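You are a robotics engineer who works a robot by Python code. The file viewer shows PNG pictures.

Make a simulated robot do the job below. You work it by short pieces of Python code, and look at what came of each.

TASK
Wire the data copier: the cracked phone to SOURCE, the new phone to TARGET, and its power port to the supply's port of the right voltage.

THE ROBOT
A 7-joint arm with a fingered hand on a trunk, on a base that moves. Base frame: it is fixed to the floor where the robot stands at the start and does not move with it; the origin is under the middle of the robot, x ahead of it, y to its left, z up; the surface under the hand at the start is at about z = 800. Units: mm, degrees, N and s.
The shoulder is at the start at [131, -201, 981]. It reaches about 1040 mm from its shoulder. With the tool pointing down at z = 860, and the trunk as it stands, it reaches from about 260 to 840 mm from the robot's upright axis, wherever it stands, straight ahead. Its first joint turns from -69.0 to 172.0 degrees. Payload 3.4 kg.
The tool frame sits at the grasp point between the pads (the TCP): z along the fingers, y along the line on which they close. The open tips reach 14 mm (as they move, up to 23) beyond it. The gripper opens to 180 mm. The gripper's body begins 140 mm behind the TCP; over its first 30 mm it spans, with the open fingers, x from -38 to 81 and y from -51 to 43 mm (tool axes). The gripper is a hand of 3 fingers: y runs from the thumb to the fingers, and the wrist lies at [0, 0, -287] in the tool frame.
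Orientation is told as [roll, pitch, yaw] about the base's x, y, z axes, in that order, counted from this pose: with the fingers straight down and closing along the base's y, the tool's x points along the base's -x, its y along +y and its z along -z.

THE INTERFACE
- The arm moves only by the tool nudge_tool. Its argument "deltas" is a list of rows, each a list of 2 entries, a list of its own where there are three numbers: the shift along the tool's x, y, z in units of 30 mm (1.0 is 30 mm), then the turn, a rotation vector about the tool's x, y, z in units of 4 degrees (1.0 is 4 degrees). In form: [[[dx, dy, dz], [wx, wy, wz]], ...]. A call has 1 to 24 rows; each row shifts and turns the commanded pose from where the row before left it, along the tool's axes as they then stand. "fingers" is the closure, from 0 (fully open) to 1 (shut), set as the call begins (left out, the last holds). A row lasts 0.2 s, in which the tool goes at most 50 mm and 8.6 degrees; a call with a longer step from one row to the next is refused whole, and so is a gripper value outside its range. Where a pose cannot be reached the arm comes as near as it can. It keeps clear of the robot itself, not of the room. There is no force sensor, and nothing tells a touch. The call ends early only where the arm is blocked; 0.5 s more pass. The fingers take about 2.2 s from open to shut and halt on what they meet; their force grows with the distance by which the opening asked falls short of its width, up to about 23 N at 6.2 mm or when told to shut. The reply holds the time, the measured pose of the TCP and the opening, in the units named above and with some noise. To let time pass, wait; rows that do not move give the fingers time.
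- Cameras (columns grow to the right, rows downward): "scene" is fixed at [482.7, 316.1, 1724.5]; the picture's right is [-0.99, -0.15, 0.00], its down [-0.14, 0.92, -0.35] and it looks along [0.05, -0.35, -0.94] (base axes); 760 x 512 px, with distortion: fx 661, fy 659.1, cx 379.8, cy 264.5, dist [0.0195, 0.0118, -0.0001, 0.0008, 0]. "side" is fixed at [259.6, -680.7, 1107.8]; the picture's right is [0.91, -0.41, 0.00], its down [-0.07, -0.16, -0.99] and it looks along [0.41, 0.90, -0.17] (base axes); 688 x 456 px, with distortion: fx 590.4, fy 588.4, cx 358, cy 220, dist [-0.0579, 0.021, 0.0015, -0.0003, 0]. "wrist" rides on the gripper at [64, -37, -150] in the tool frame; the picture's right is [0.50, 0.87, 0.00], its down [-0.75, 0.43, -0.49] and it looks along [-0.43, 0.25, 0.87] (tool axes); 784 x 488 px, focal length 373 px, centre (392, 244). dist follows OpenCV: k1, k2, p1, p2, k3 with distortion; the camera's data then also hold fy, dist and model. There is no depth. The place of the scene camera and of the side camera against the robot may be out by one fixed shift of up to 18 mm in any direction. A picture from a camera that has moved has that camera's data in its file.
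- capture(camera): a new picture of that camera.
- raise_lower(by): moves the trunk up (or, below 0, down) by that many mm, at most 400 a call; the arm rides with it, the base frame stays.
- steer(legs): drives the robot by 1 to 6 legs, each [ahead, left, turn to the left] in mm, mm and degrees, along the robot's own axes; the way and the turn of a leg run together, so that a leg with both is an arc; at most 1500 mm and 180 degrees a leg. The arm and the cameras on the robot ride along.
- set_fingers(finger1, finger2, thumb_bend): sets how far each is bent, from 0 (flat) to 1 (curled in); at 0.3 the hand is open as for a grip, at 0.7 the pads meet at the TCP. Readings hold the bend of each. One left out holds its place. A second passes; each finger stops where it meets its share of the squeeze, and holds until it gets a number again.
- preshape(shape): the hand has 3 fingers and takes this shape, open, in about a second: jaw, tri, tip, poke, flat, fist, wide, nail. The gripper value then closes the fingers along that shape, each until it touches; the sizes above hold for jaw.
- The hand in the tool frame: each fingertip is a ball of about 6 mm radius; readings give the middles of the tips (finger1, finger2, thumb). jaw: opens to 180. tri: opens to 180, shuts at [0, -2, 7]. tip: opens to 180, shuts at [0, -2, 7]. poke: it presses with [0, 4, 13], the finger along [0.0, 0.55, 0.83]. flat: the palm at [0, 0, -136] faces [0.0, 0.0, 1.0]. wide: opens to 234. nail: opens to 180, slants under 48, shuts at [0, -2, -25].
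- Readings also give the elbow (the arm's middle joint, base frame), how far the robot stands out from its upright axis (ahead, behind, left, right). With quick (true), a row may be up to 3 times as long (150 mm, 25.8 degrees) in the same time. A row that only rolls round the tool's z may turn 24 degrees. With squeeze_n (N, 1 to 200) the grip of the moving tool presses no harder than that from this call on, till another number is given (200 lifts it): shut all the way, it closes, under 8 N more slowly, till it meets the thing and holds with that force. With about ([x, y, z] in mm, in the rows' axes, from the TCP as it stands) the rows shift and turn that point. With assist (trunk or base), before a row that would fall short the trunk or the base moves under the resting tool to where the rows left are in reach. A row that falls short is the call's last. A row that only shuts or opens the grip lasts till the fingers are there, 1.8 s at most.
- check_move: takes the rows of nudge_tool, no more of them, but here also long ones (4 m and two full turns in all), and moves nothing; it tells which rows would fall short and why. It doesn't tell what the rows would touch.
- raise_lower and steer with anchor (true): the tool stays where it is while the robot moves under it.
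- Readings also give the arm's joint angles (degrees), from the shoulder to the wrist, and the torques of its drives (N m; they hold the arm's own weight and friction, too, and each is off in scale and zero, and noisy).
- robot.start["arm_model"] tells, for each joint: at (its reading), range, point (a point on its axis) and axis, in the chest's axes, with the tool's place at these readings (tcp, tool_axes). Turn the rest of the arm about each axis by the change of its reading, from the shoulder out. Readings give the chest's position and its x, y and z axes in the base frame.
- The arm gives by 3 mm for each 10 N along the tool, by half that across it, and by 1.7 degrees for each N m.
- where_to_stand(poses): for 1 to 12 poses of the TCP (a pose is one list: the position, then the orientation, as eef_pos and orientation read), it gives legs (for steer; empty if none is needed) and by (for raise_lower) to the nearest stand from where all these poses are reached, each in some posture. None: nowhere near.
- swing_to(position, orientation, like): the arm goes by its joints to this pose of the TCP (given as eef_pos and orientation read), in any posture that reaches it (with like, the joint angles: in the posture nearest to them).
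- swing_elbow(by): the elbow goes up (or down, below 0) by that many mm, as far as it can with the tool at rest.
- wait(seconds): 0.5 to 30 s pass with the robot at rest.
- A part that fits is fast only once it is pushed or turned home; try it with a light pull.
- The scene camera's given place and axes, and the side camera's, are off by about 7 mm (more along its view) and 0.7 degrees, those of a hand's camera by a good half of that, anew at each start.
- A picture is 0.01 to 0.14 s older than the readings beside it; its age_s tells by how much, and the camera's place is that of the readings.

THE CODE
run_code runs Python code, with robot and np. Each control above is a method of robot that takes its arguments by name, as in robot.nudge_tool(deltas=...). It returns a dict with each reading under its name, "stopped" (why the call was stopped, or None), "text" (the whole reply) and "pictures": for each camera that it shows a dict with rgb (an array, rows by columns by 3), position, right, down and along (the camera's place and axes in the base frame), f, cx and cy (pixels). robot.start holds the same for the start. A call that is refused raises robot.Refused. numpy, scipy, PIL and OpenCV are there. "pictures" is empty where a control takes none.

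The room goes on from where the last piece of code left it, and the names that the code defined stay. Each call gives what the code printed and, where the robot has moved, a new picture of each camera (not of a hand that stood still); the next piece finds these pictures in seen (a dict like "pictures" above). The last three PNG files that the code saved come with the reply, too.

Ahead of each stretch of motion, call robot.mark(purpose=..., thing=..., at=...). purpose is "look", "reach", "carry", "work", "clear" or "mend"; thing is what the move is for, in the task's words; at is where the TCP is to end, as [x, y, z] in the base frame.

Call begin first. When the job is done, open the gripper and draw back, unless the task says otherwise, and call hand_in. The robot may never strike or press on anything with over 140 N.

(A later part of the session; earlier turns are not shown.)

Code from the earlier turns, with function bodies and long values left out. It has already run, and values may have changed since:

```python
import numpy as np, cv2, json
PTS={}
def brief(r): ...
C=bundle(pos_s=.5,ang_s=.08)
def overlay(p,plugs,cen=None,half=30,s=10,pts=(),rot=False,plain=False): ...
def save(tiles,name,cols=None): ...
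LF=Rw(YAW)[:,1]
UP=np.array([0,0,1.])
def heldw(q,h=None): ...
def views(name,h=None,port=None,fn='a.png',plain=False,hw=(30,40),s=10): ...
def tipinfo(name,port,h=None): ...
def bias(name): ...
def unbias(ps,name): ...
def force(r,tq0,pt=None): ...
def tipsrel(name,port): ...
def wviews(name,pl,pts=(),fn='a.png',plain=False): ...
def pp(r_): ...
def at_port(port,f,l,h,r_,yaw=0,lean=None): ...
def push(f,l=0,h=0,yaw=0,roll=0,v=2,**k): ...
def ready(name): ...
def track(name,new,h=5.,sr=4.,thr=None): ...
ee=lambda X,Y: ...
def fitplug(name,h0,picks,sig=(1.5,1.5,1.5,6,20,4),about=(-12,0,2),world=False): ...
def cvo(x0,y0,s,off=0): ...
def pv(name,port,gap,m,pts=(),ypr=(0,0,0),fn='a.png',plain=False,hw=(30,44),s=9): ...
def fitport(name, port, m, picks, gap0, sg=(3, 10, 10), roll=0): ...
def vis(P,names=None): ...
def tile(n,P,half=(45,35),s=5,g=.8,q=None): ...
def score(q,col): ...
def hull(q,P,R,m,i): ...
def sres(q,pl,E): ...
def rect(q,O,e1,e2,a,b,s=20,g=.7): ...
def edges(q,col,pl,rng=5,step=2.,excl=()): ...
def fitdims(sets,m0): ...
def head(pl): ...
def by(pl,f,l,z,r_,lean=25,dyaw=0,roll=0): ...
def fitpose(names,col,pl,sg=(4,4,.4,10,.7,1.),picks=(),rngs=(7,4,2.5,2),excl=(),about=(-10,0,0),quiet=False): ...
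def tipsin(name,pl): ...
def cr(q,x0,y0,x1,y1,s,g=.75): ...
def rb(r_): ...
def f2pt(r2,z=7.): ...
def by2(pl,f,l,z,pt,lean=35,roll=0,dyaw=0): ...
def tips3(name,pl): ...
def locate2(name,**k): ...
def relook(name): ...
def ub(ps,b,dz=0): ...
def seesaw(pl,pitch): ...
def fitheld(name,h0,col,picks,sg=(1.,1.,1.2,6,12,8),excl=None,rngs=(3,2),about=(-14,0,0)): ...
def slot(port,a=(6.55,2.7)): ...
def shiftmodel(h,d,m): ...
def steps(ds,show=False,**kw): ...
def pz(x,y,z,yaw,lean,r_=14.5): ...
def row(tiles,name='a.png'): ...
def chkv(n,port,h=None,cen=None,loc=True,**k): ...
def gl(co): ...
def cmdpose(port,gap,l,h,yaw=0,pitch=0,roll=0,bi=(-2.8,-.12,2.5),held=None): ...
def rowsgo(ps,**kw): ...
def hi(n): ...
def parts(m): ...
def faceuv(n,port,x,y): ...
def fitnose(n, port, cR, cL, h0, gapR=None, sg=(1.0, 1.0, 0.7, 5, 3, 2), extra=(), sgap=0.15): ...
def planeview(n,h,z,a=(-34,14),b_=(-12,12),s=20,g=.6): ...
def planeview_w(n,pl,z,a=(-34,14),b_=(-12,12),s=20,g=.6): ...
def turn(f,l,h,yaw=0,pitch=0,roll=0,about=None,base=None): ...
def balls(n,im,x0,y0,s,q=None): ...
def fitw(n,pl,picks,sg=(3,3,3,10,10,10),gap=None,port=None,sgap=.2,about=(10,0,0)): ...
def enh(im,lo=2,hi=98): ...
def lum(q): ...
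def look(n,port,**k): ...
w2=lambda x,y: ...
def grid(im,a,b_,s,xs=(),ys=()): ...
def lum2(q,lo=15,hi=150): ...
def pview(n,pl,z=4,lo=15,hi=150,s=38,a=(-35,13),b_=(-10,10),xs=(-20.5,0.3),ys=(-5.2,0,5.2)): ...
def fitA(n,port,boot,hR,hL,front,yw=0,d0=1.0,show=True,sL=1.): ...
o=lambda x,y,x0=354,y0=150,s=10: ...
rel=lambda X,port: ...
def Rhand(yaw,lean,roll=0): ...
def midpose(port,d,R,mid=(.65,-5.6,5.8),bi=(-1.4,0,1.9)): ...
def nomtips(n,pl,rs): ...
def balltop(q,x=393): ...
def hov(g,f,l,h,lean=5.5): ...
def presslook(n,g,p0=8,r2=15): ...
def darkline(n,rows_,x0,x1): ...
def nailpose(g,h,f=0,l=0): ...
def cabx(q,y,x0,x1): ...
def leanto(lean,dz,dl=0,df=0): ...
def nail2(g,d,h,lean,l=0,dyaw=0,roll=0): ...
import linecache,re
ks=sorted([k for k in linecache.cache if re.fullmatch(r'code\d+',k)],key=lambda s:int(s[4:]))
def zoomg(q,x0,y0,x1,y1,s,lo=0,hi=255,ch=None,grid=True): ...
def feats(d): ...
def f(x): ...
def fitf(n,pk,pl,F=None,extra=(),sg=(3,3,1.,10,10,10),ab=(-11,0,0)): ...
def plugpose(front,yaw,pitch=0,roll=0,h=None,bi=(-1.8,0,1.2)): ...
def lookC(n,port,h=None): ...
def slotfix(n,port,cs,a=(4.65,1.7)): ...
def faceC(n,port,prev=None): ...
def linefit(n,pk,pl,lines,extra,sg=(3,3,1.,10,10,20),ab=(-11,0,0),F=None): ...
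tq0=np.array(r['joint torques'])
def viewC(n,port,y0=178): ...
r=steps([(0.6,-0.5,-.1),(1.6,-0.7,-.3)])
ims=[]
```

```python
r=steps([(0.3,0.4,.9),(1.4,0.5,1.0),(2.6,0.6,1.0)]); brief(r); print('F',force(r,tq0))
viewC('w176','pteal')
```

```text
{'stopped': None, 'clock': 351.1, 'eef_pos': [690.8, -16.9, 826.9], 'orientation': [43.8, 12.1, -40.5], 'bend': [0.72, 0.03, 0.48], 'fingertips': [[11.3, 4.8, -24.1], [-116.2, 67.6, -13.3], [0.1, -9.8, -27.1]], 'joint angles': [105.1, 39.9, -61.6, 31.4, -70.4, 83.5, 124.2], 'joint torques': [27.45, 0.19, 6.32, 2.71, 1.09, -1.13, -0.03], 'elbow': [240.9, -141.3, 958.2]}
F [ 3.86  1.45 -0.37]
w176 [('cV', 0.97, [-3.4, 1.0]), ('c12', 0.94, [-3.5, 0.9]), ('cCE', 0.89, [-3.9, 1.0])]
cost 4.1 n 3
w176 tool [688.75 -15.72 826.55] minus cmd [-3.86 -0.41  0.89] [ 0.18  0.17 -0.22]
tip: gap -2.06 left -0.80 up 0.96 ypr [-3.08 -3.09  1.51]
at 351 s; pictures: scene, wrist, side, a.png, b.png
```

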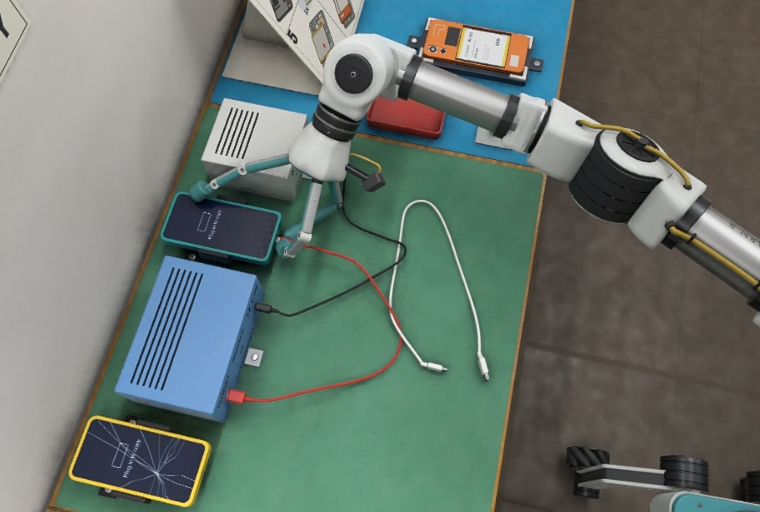

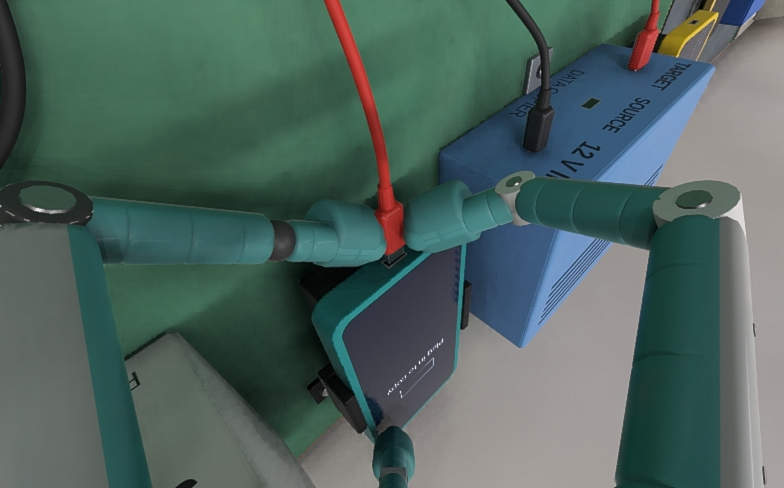

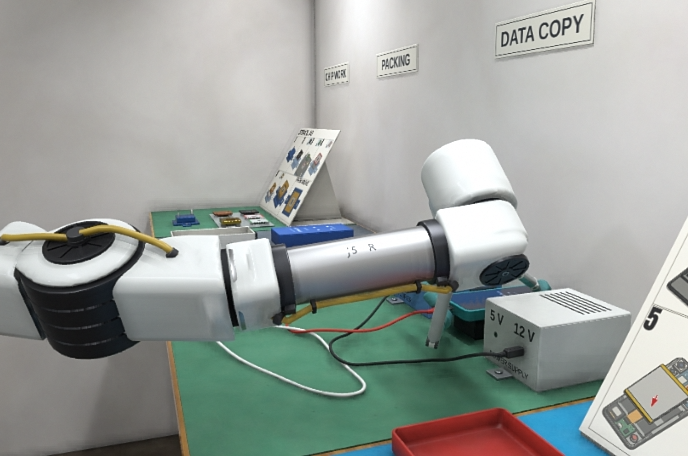

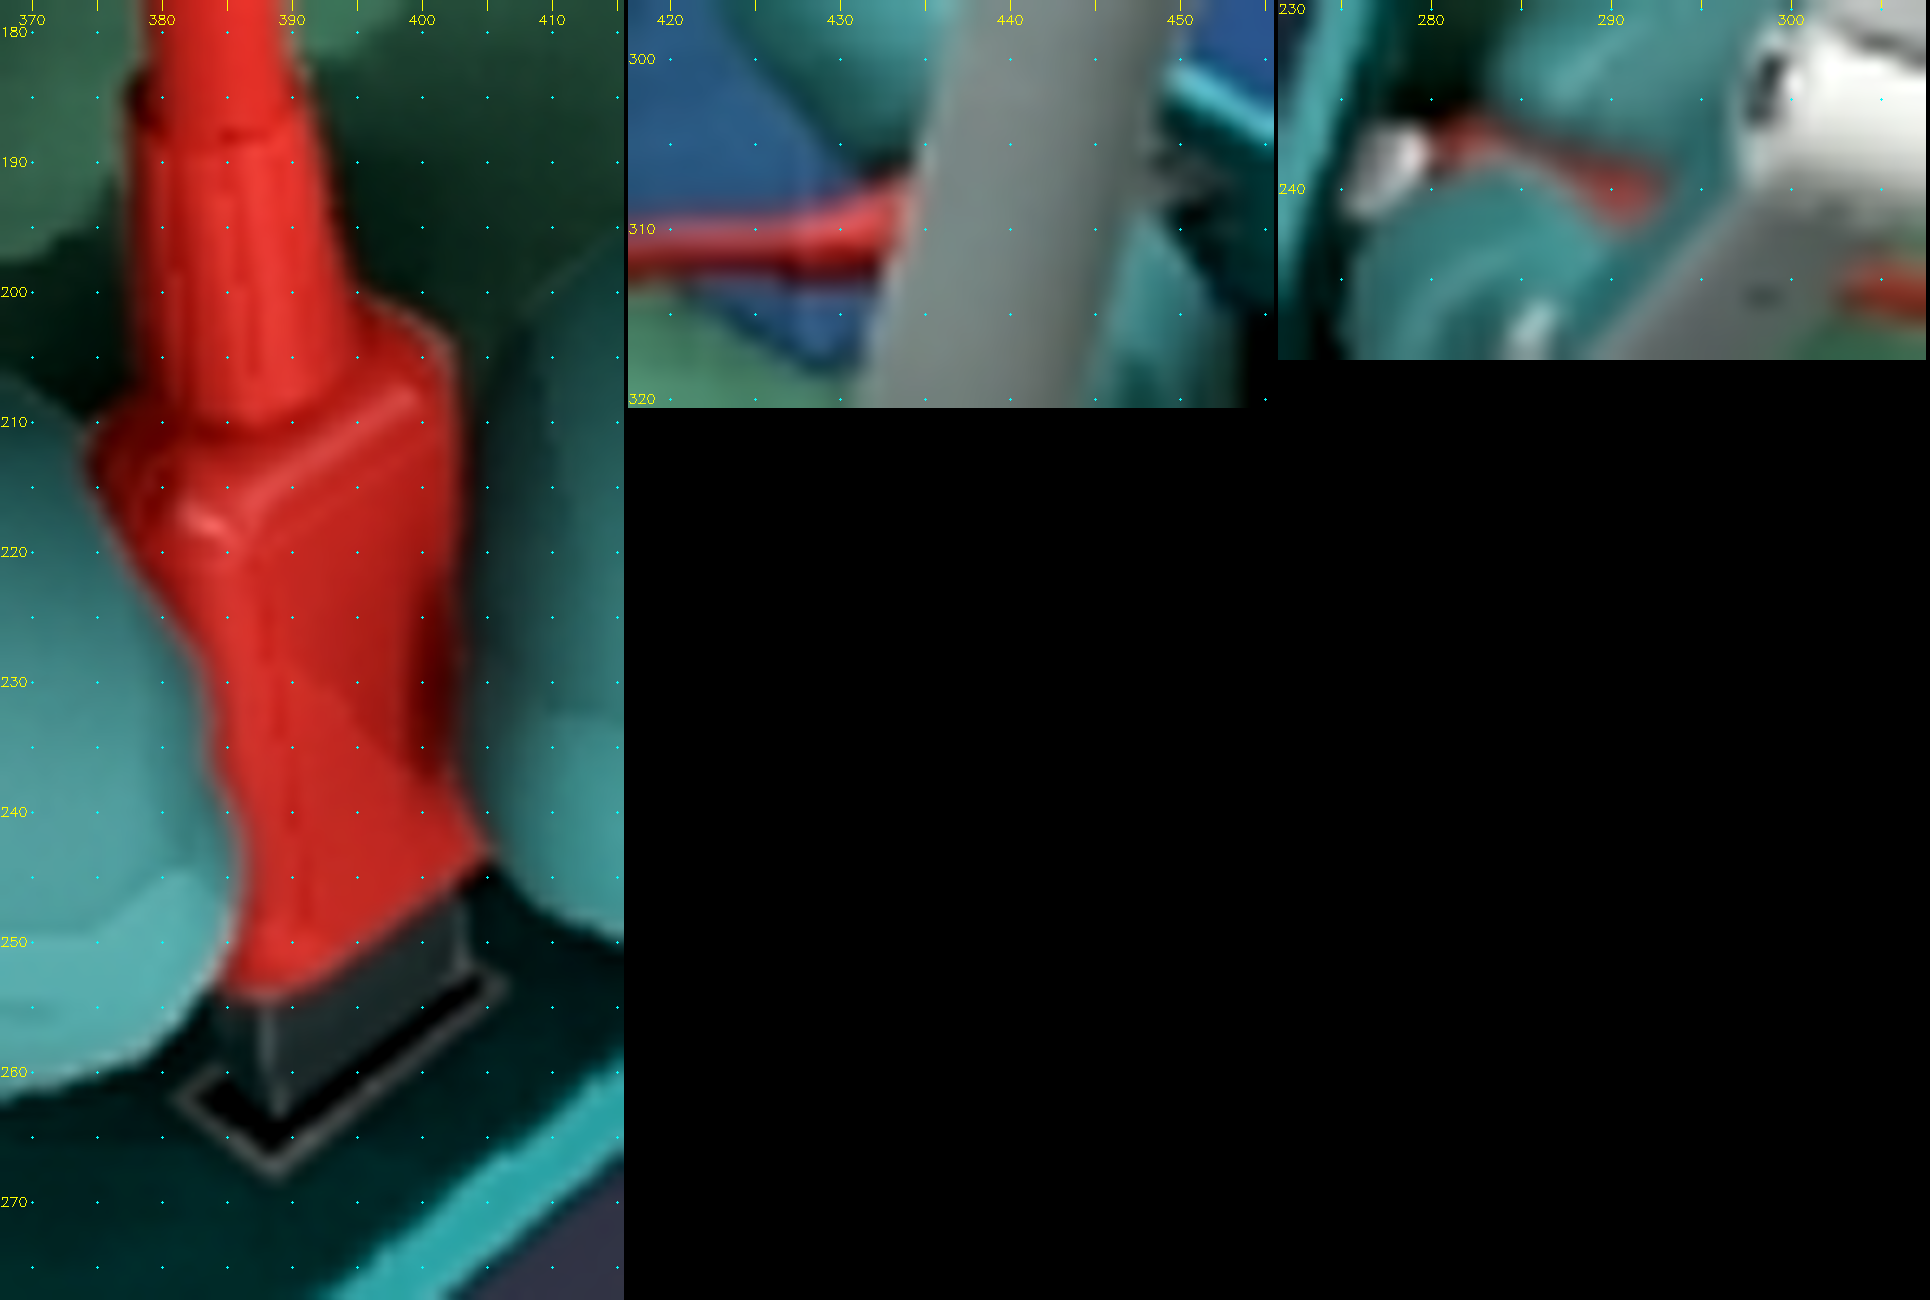

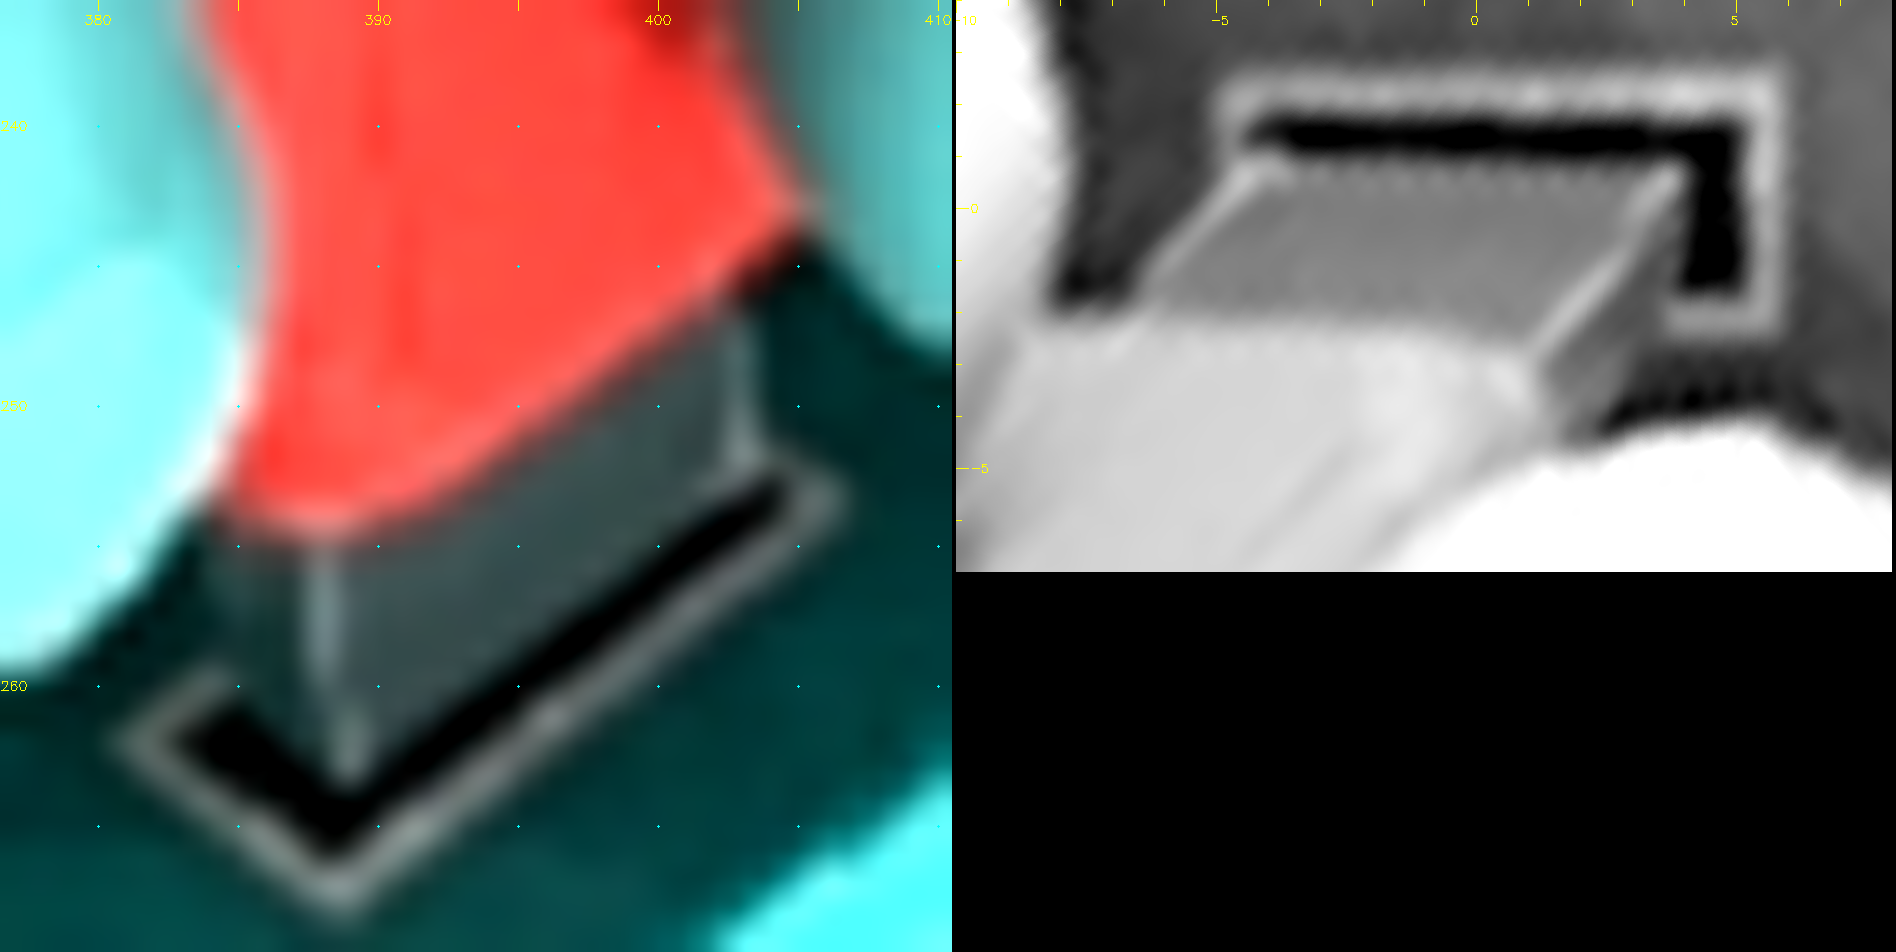

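```python
slotfix('w176','pteal',[(382.8,262.0),None,(388.5,266.2),(405.0,253.2)])
sq,cq=ready('w176'); q=C['w176']
pk={'rR':(386.6,220.3),'fR':(391.0,254.0)}
lines=[(('fR','fL'),[(395,251.0),(404,244.7)]),(('rR','rL'),[(390,217.7),(399,211.7)]),(('rR','fR'),[(388.5,230),(390.7,248)])]
H9_=linefit('w176',pk,heldw(q),lines,[(q,(-29.2,0,0),(384.3,184.5),.6),(sq,(-29.2,0,0),(427.5,310.9),.5),(q,(6.2,-4.0,1.1),(389.0,263.3),.6),(q,(6.2,4.0,1.1),(403.0,252.5),.6)]); tipinfo('w176','pteal',H9_)
pl=heldw(q,H9_); pts=slot('pteal',(4.65,1.7))
row([overlay(q,[pl],cen=(392,228),half=(24,50),s=11,pts=pts),overlay(sq,[pl],cen=(438,310),half=(20,12),s=17,pts=pts),overlay(cq,[pl],cen=(290,240),half=(18,10),s=18,pts=pts)])
```

```text
slot px off [[-0.8, 0.7], [-0.7, 0.7], [-0.3, 0.4]]
dx [-2.01 -0.77  0.28  0.88 -0.18  0.79] sd [0.78 0.57 0.71 0.67 0.64 1.45] res [ 0.3 -1.   1.4 -2.1  0.6  0.3 -0.3 -1.2 -1.   0.4 -0.8  0.6 -1.9  0.6 -1.   0.8  0.   1.7]
tips in plug [[-7.5, 6.9, 8.0], [-7.7, -9.1, -1.5]]
tip: gap 0.14 left -0.87 up 1.22 ypr [-2.21 -3.29  2.25]
at 351 s; pictures: a.png
```

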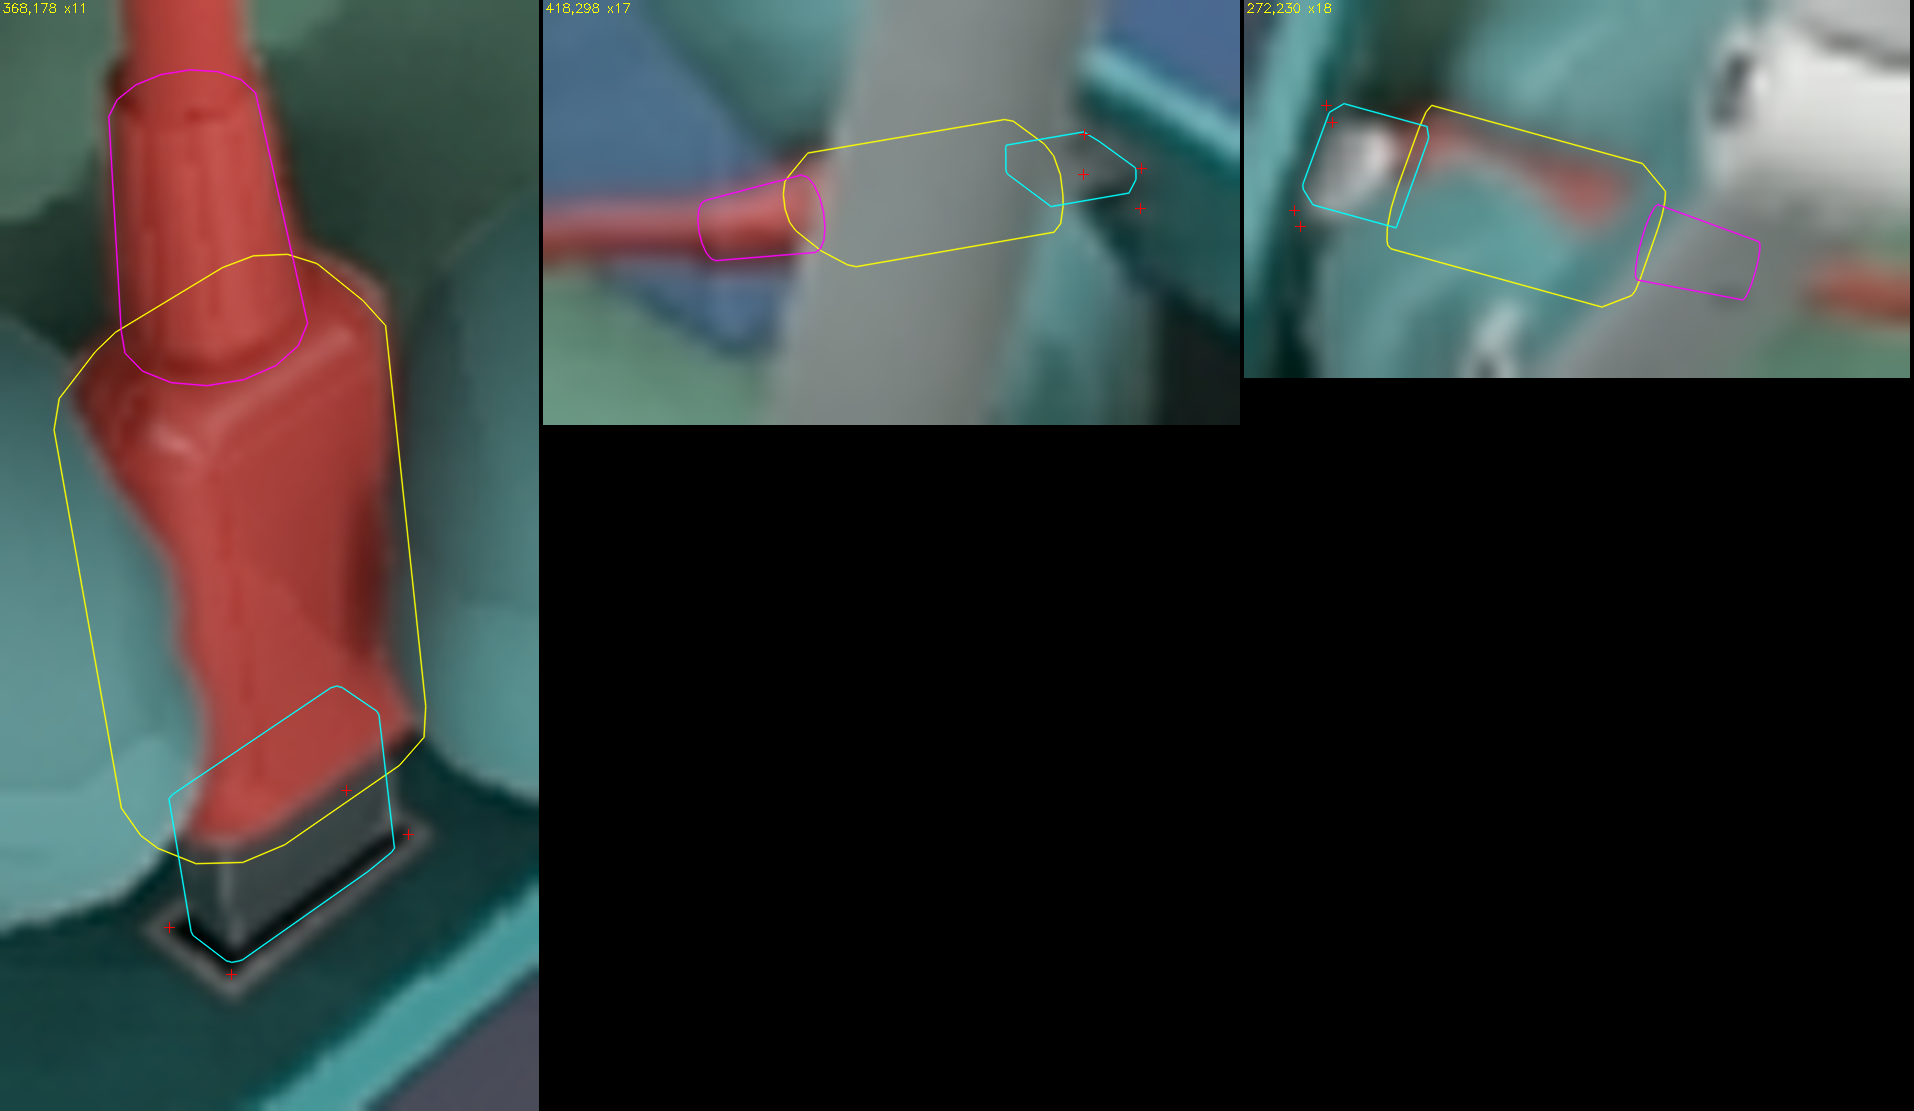

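```python
HELD=H9_
r=steps([(3.5,0.9,.6),(7,1.8,1.1)]); brief(r); print('F',force(r,tq0))
viewC('w177','pteal',y0=170)
```

```text
{'stopped': None, 'clock': 352.0, 'eef_pos': [695.9, -16.5, 826.5], 'orientation': [43.7, 12.2, -40.4], 'bend': [0.72, 0.03, 0.48], 'fingertips': [[13.6, 3.0, -24.2], [-116.2, 67.6, -13.3], [0.6, -10.9, -26.9]], 'joint angles': [106.0, 38.3, -62.0, 28.4, -70.6, 83.9, 123.0], 'joint torques': [29.05, -1.71, 6.13, 2.9, 1.47, -1.93, -0.1], 'elbow': [250.9, -134.0, 962.1]}
F [ 7.08  3.21 -0.14]
w177 [('psrc', 0.96, [-2.8, 0.1]), ('cV', 0.96, [-1.5, 0.0]), ('c12', 0.94, [-1.5, -0.1]), ('cCE', 0.89, [-1.5, 0.0]), ('cDA', 0.86, [-1.0, 0.2])]
cost 14.4 n 5
w177 tool [694.42 -15.26 827.3 ] minus cmd [-5.27 -1.33  0.54] [ 0.2   0.17 -0.2 ]
tip: gap -5.65 left -0.39 up 1.92 ypr [-2.19 -3.29  2.28]
at 352 s; pictures: scene, wrist, side, a.png, b.png
```

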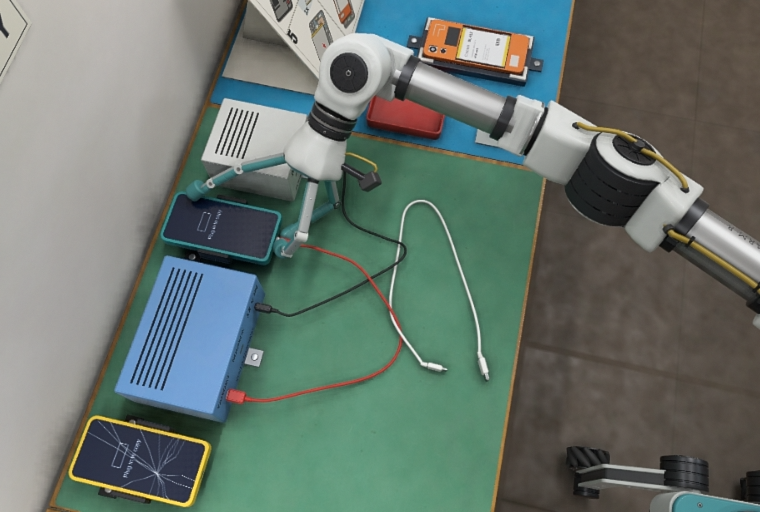

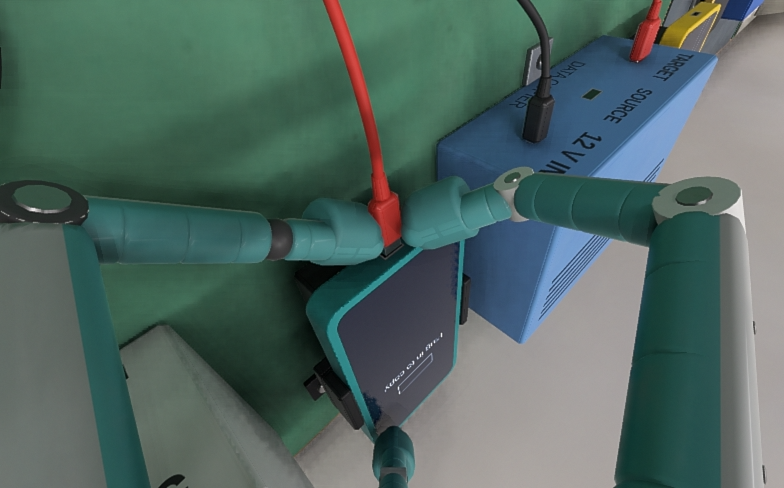

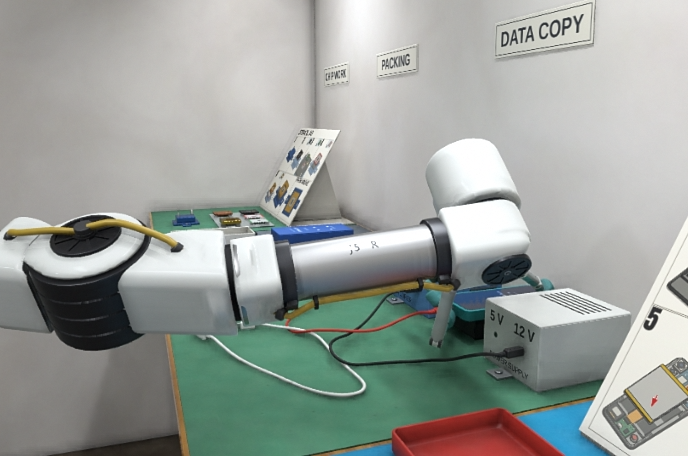

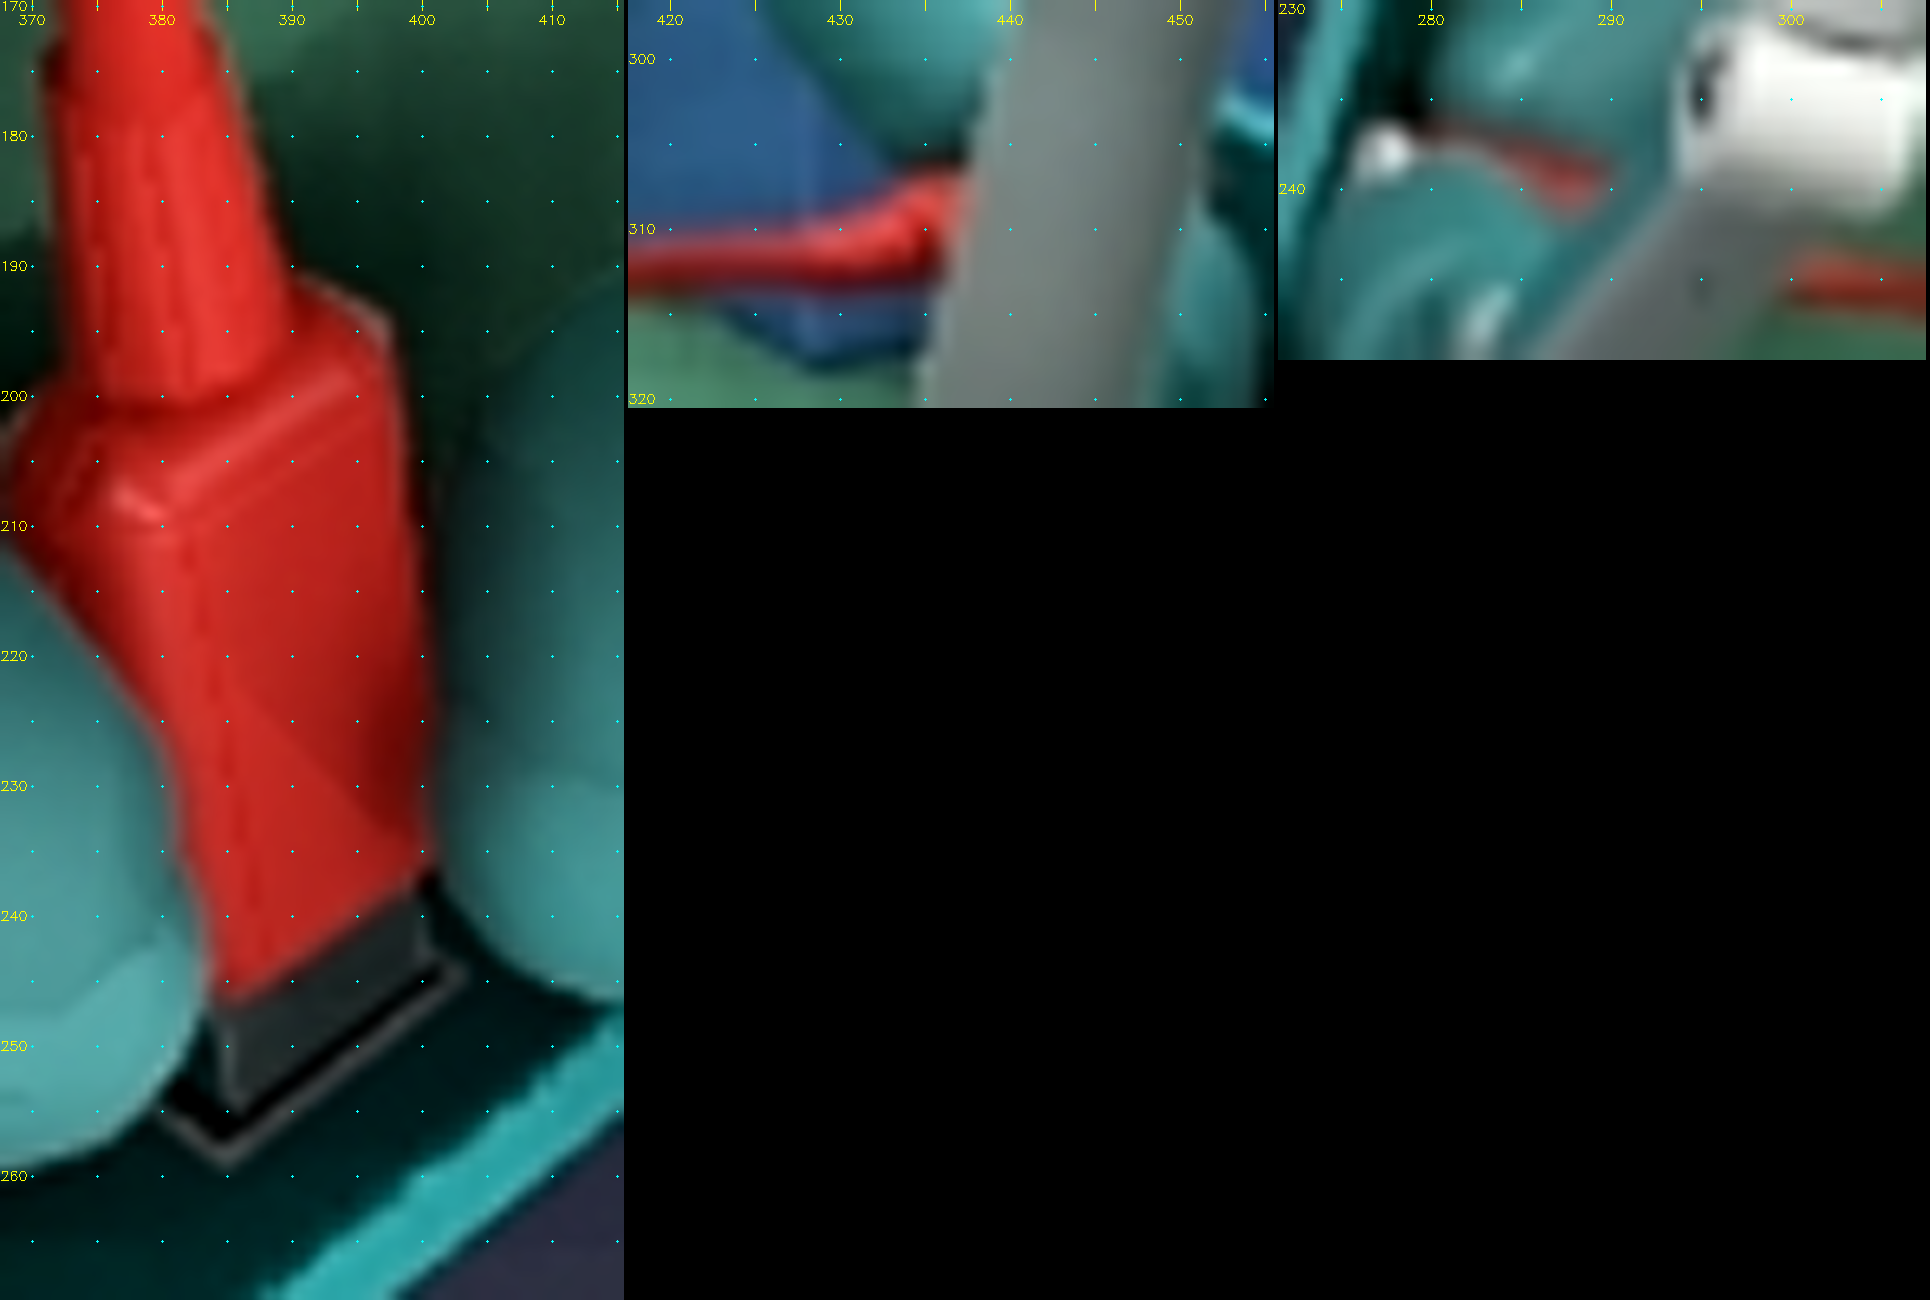

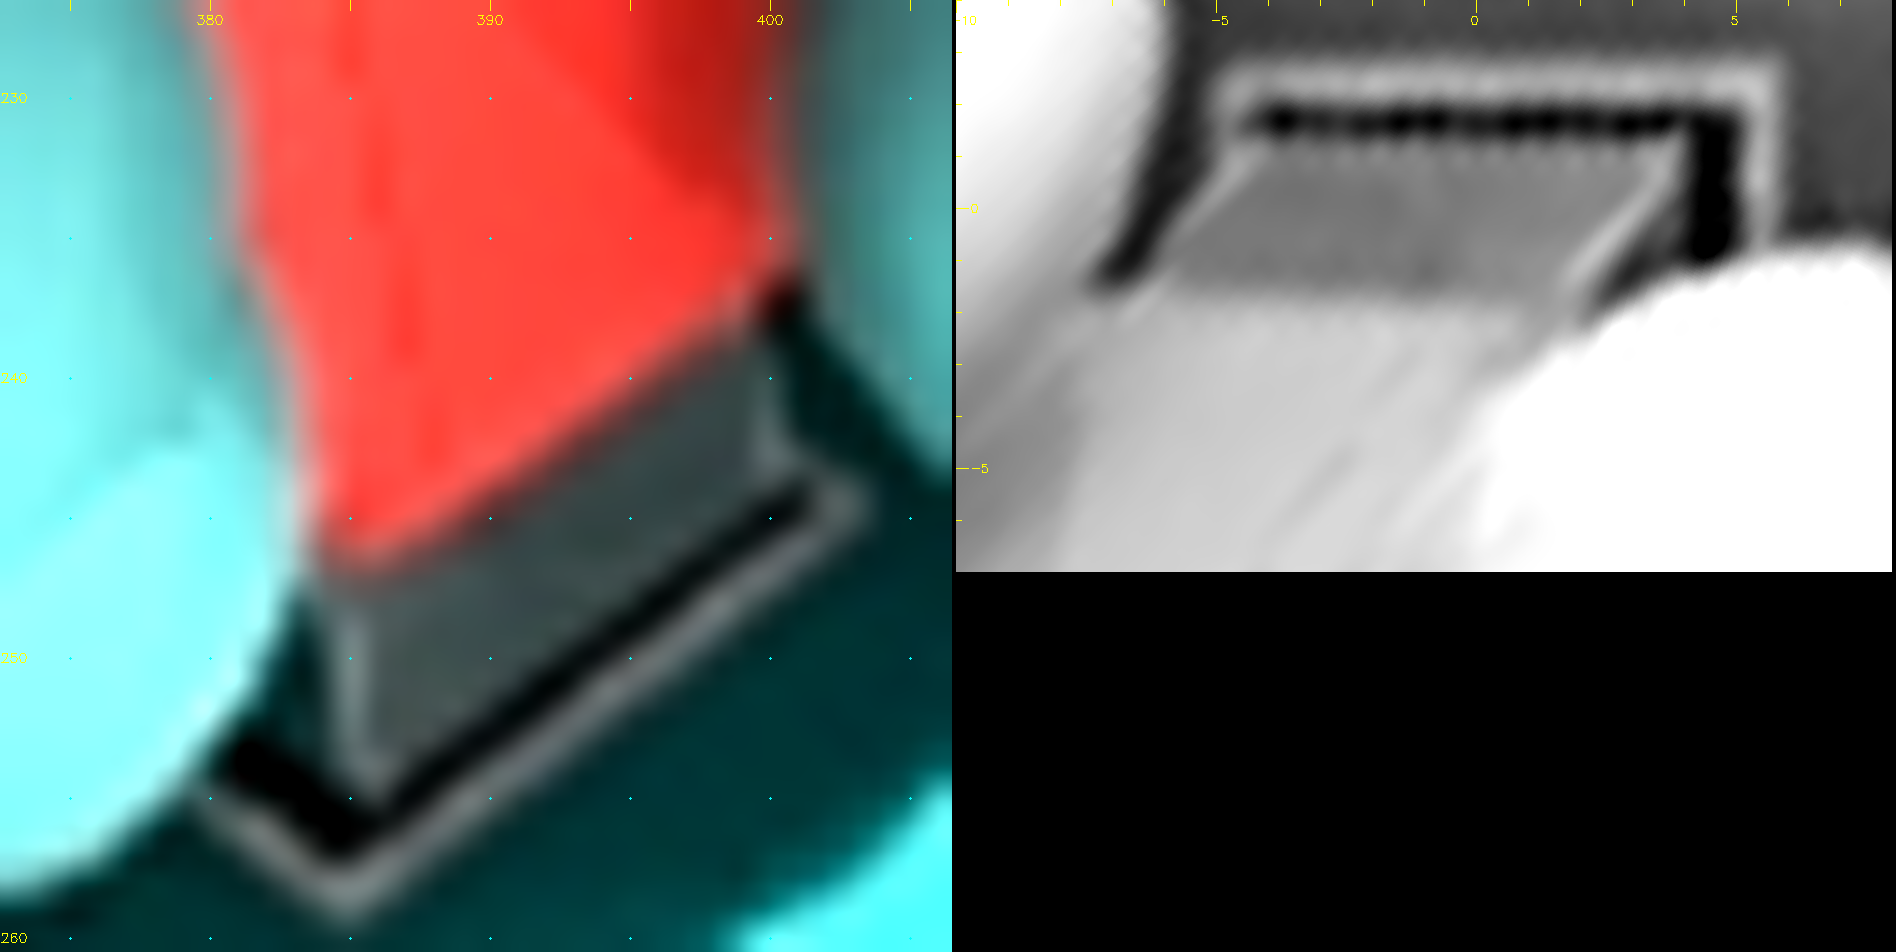

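```python
r=steps([(0.2,0,0),(0.5,0.1,0)],squeeze_n=18); brief(r); print('F',force(r,tq0))
viewC('w178','pteal',y0=170)
```

```text
{'stopped': None, 'clock': 352.6, 'eef_pos': [697.6, -17.0, 826.7], 'orientation': [43.7, 12.2, -40.4], 'bend': [0.72, 0.0, 0.48], 'fingertips': [[13.6, 3.0, -24.2], [-120.0, 68.9, -16.4], [0.6, -10.9, -26.9]], 'joint angles': [106.3, 37.9, -62.1, 27.5, -70.6, 84.1, 122.6], 'joint torques': [29.05, -1.9, 5.83, 2.97, 1.48, -2.0, -0.07], 'elbow': [255.1, -129.2, 963.0]}
F [ 7.45  3.52 -0.39]
w178 [('cV', 0.97, [-2.8, -0.3]), ('c12', 0.94, [-2.8, -0.5]), ('cCE', 0.89, [-2.9, -0.4]), ('cDA', 0.86, [-2.6, -0.0])]
cost 6.4 n 4
w178 tool [696.31 -15.41 828.16] minus cmd [-3.89 -1.55  1.41] [ 0.16  0.11 -0.26]
tip: gap -7.51 left -0.42 up 2.80 ypr [-2.25 -3.36  2.24]
at 353 s; pictures: scene, wrist, side, a.png, b.png
```

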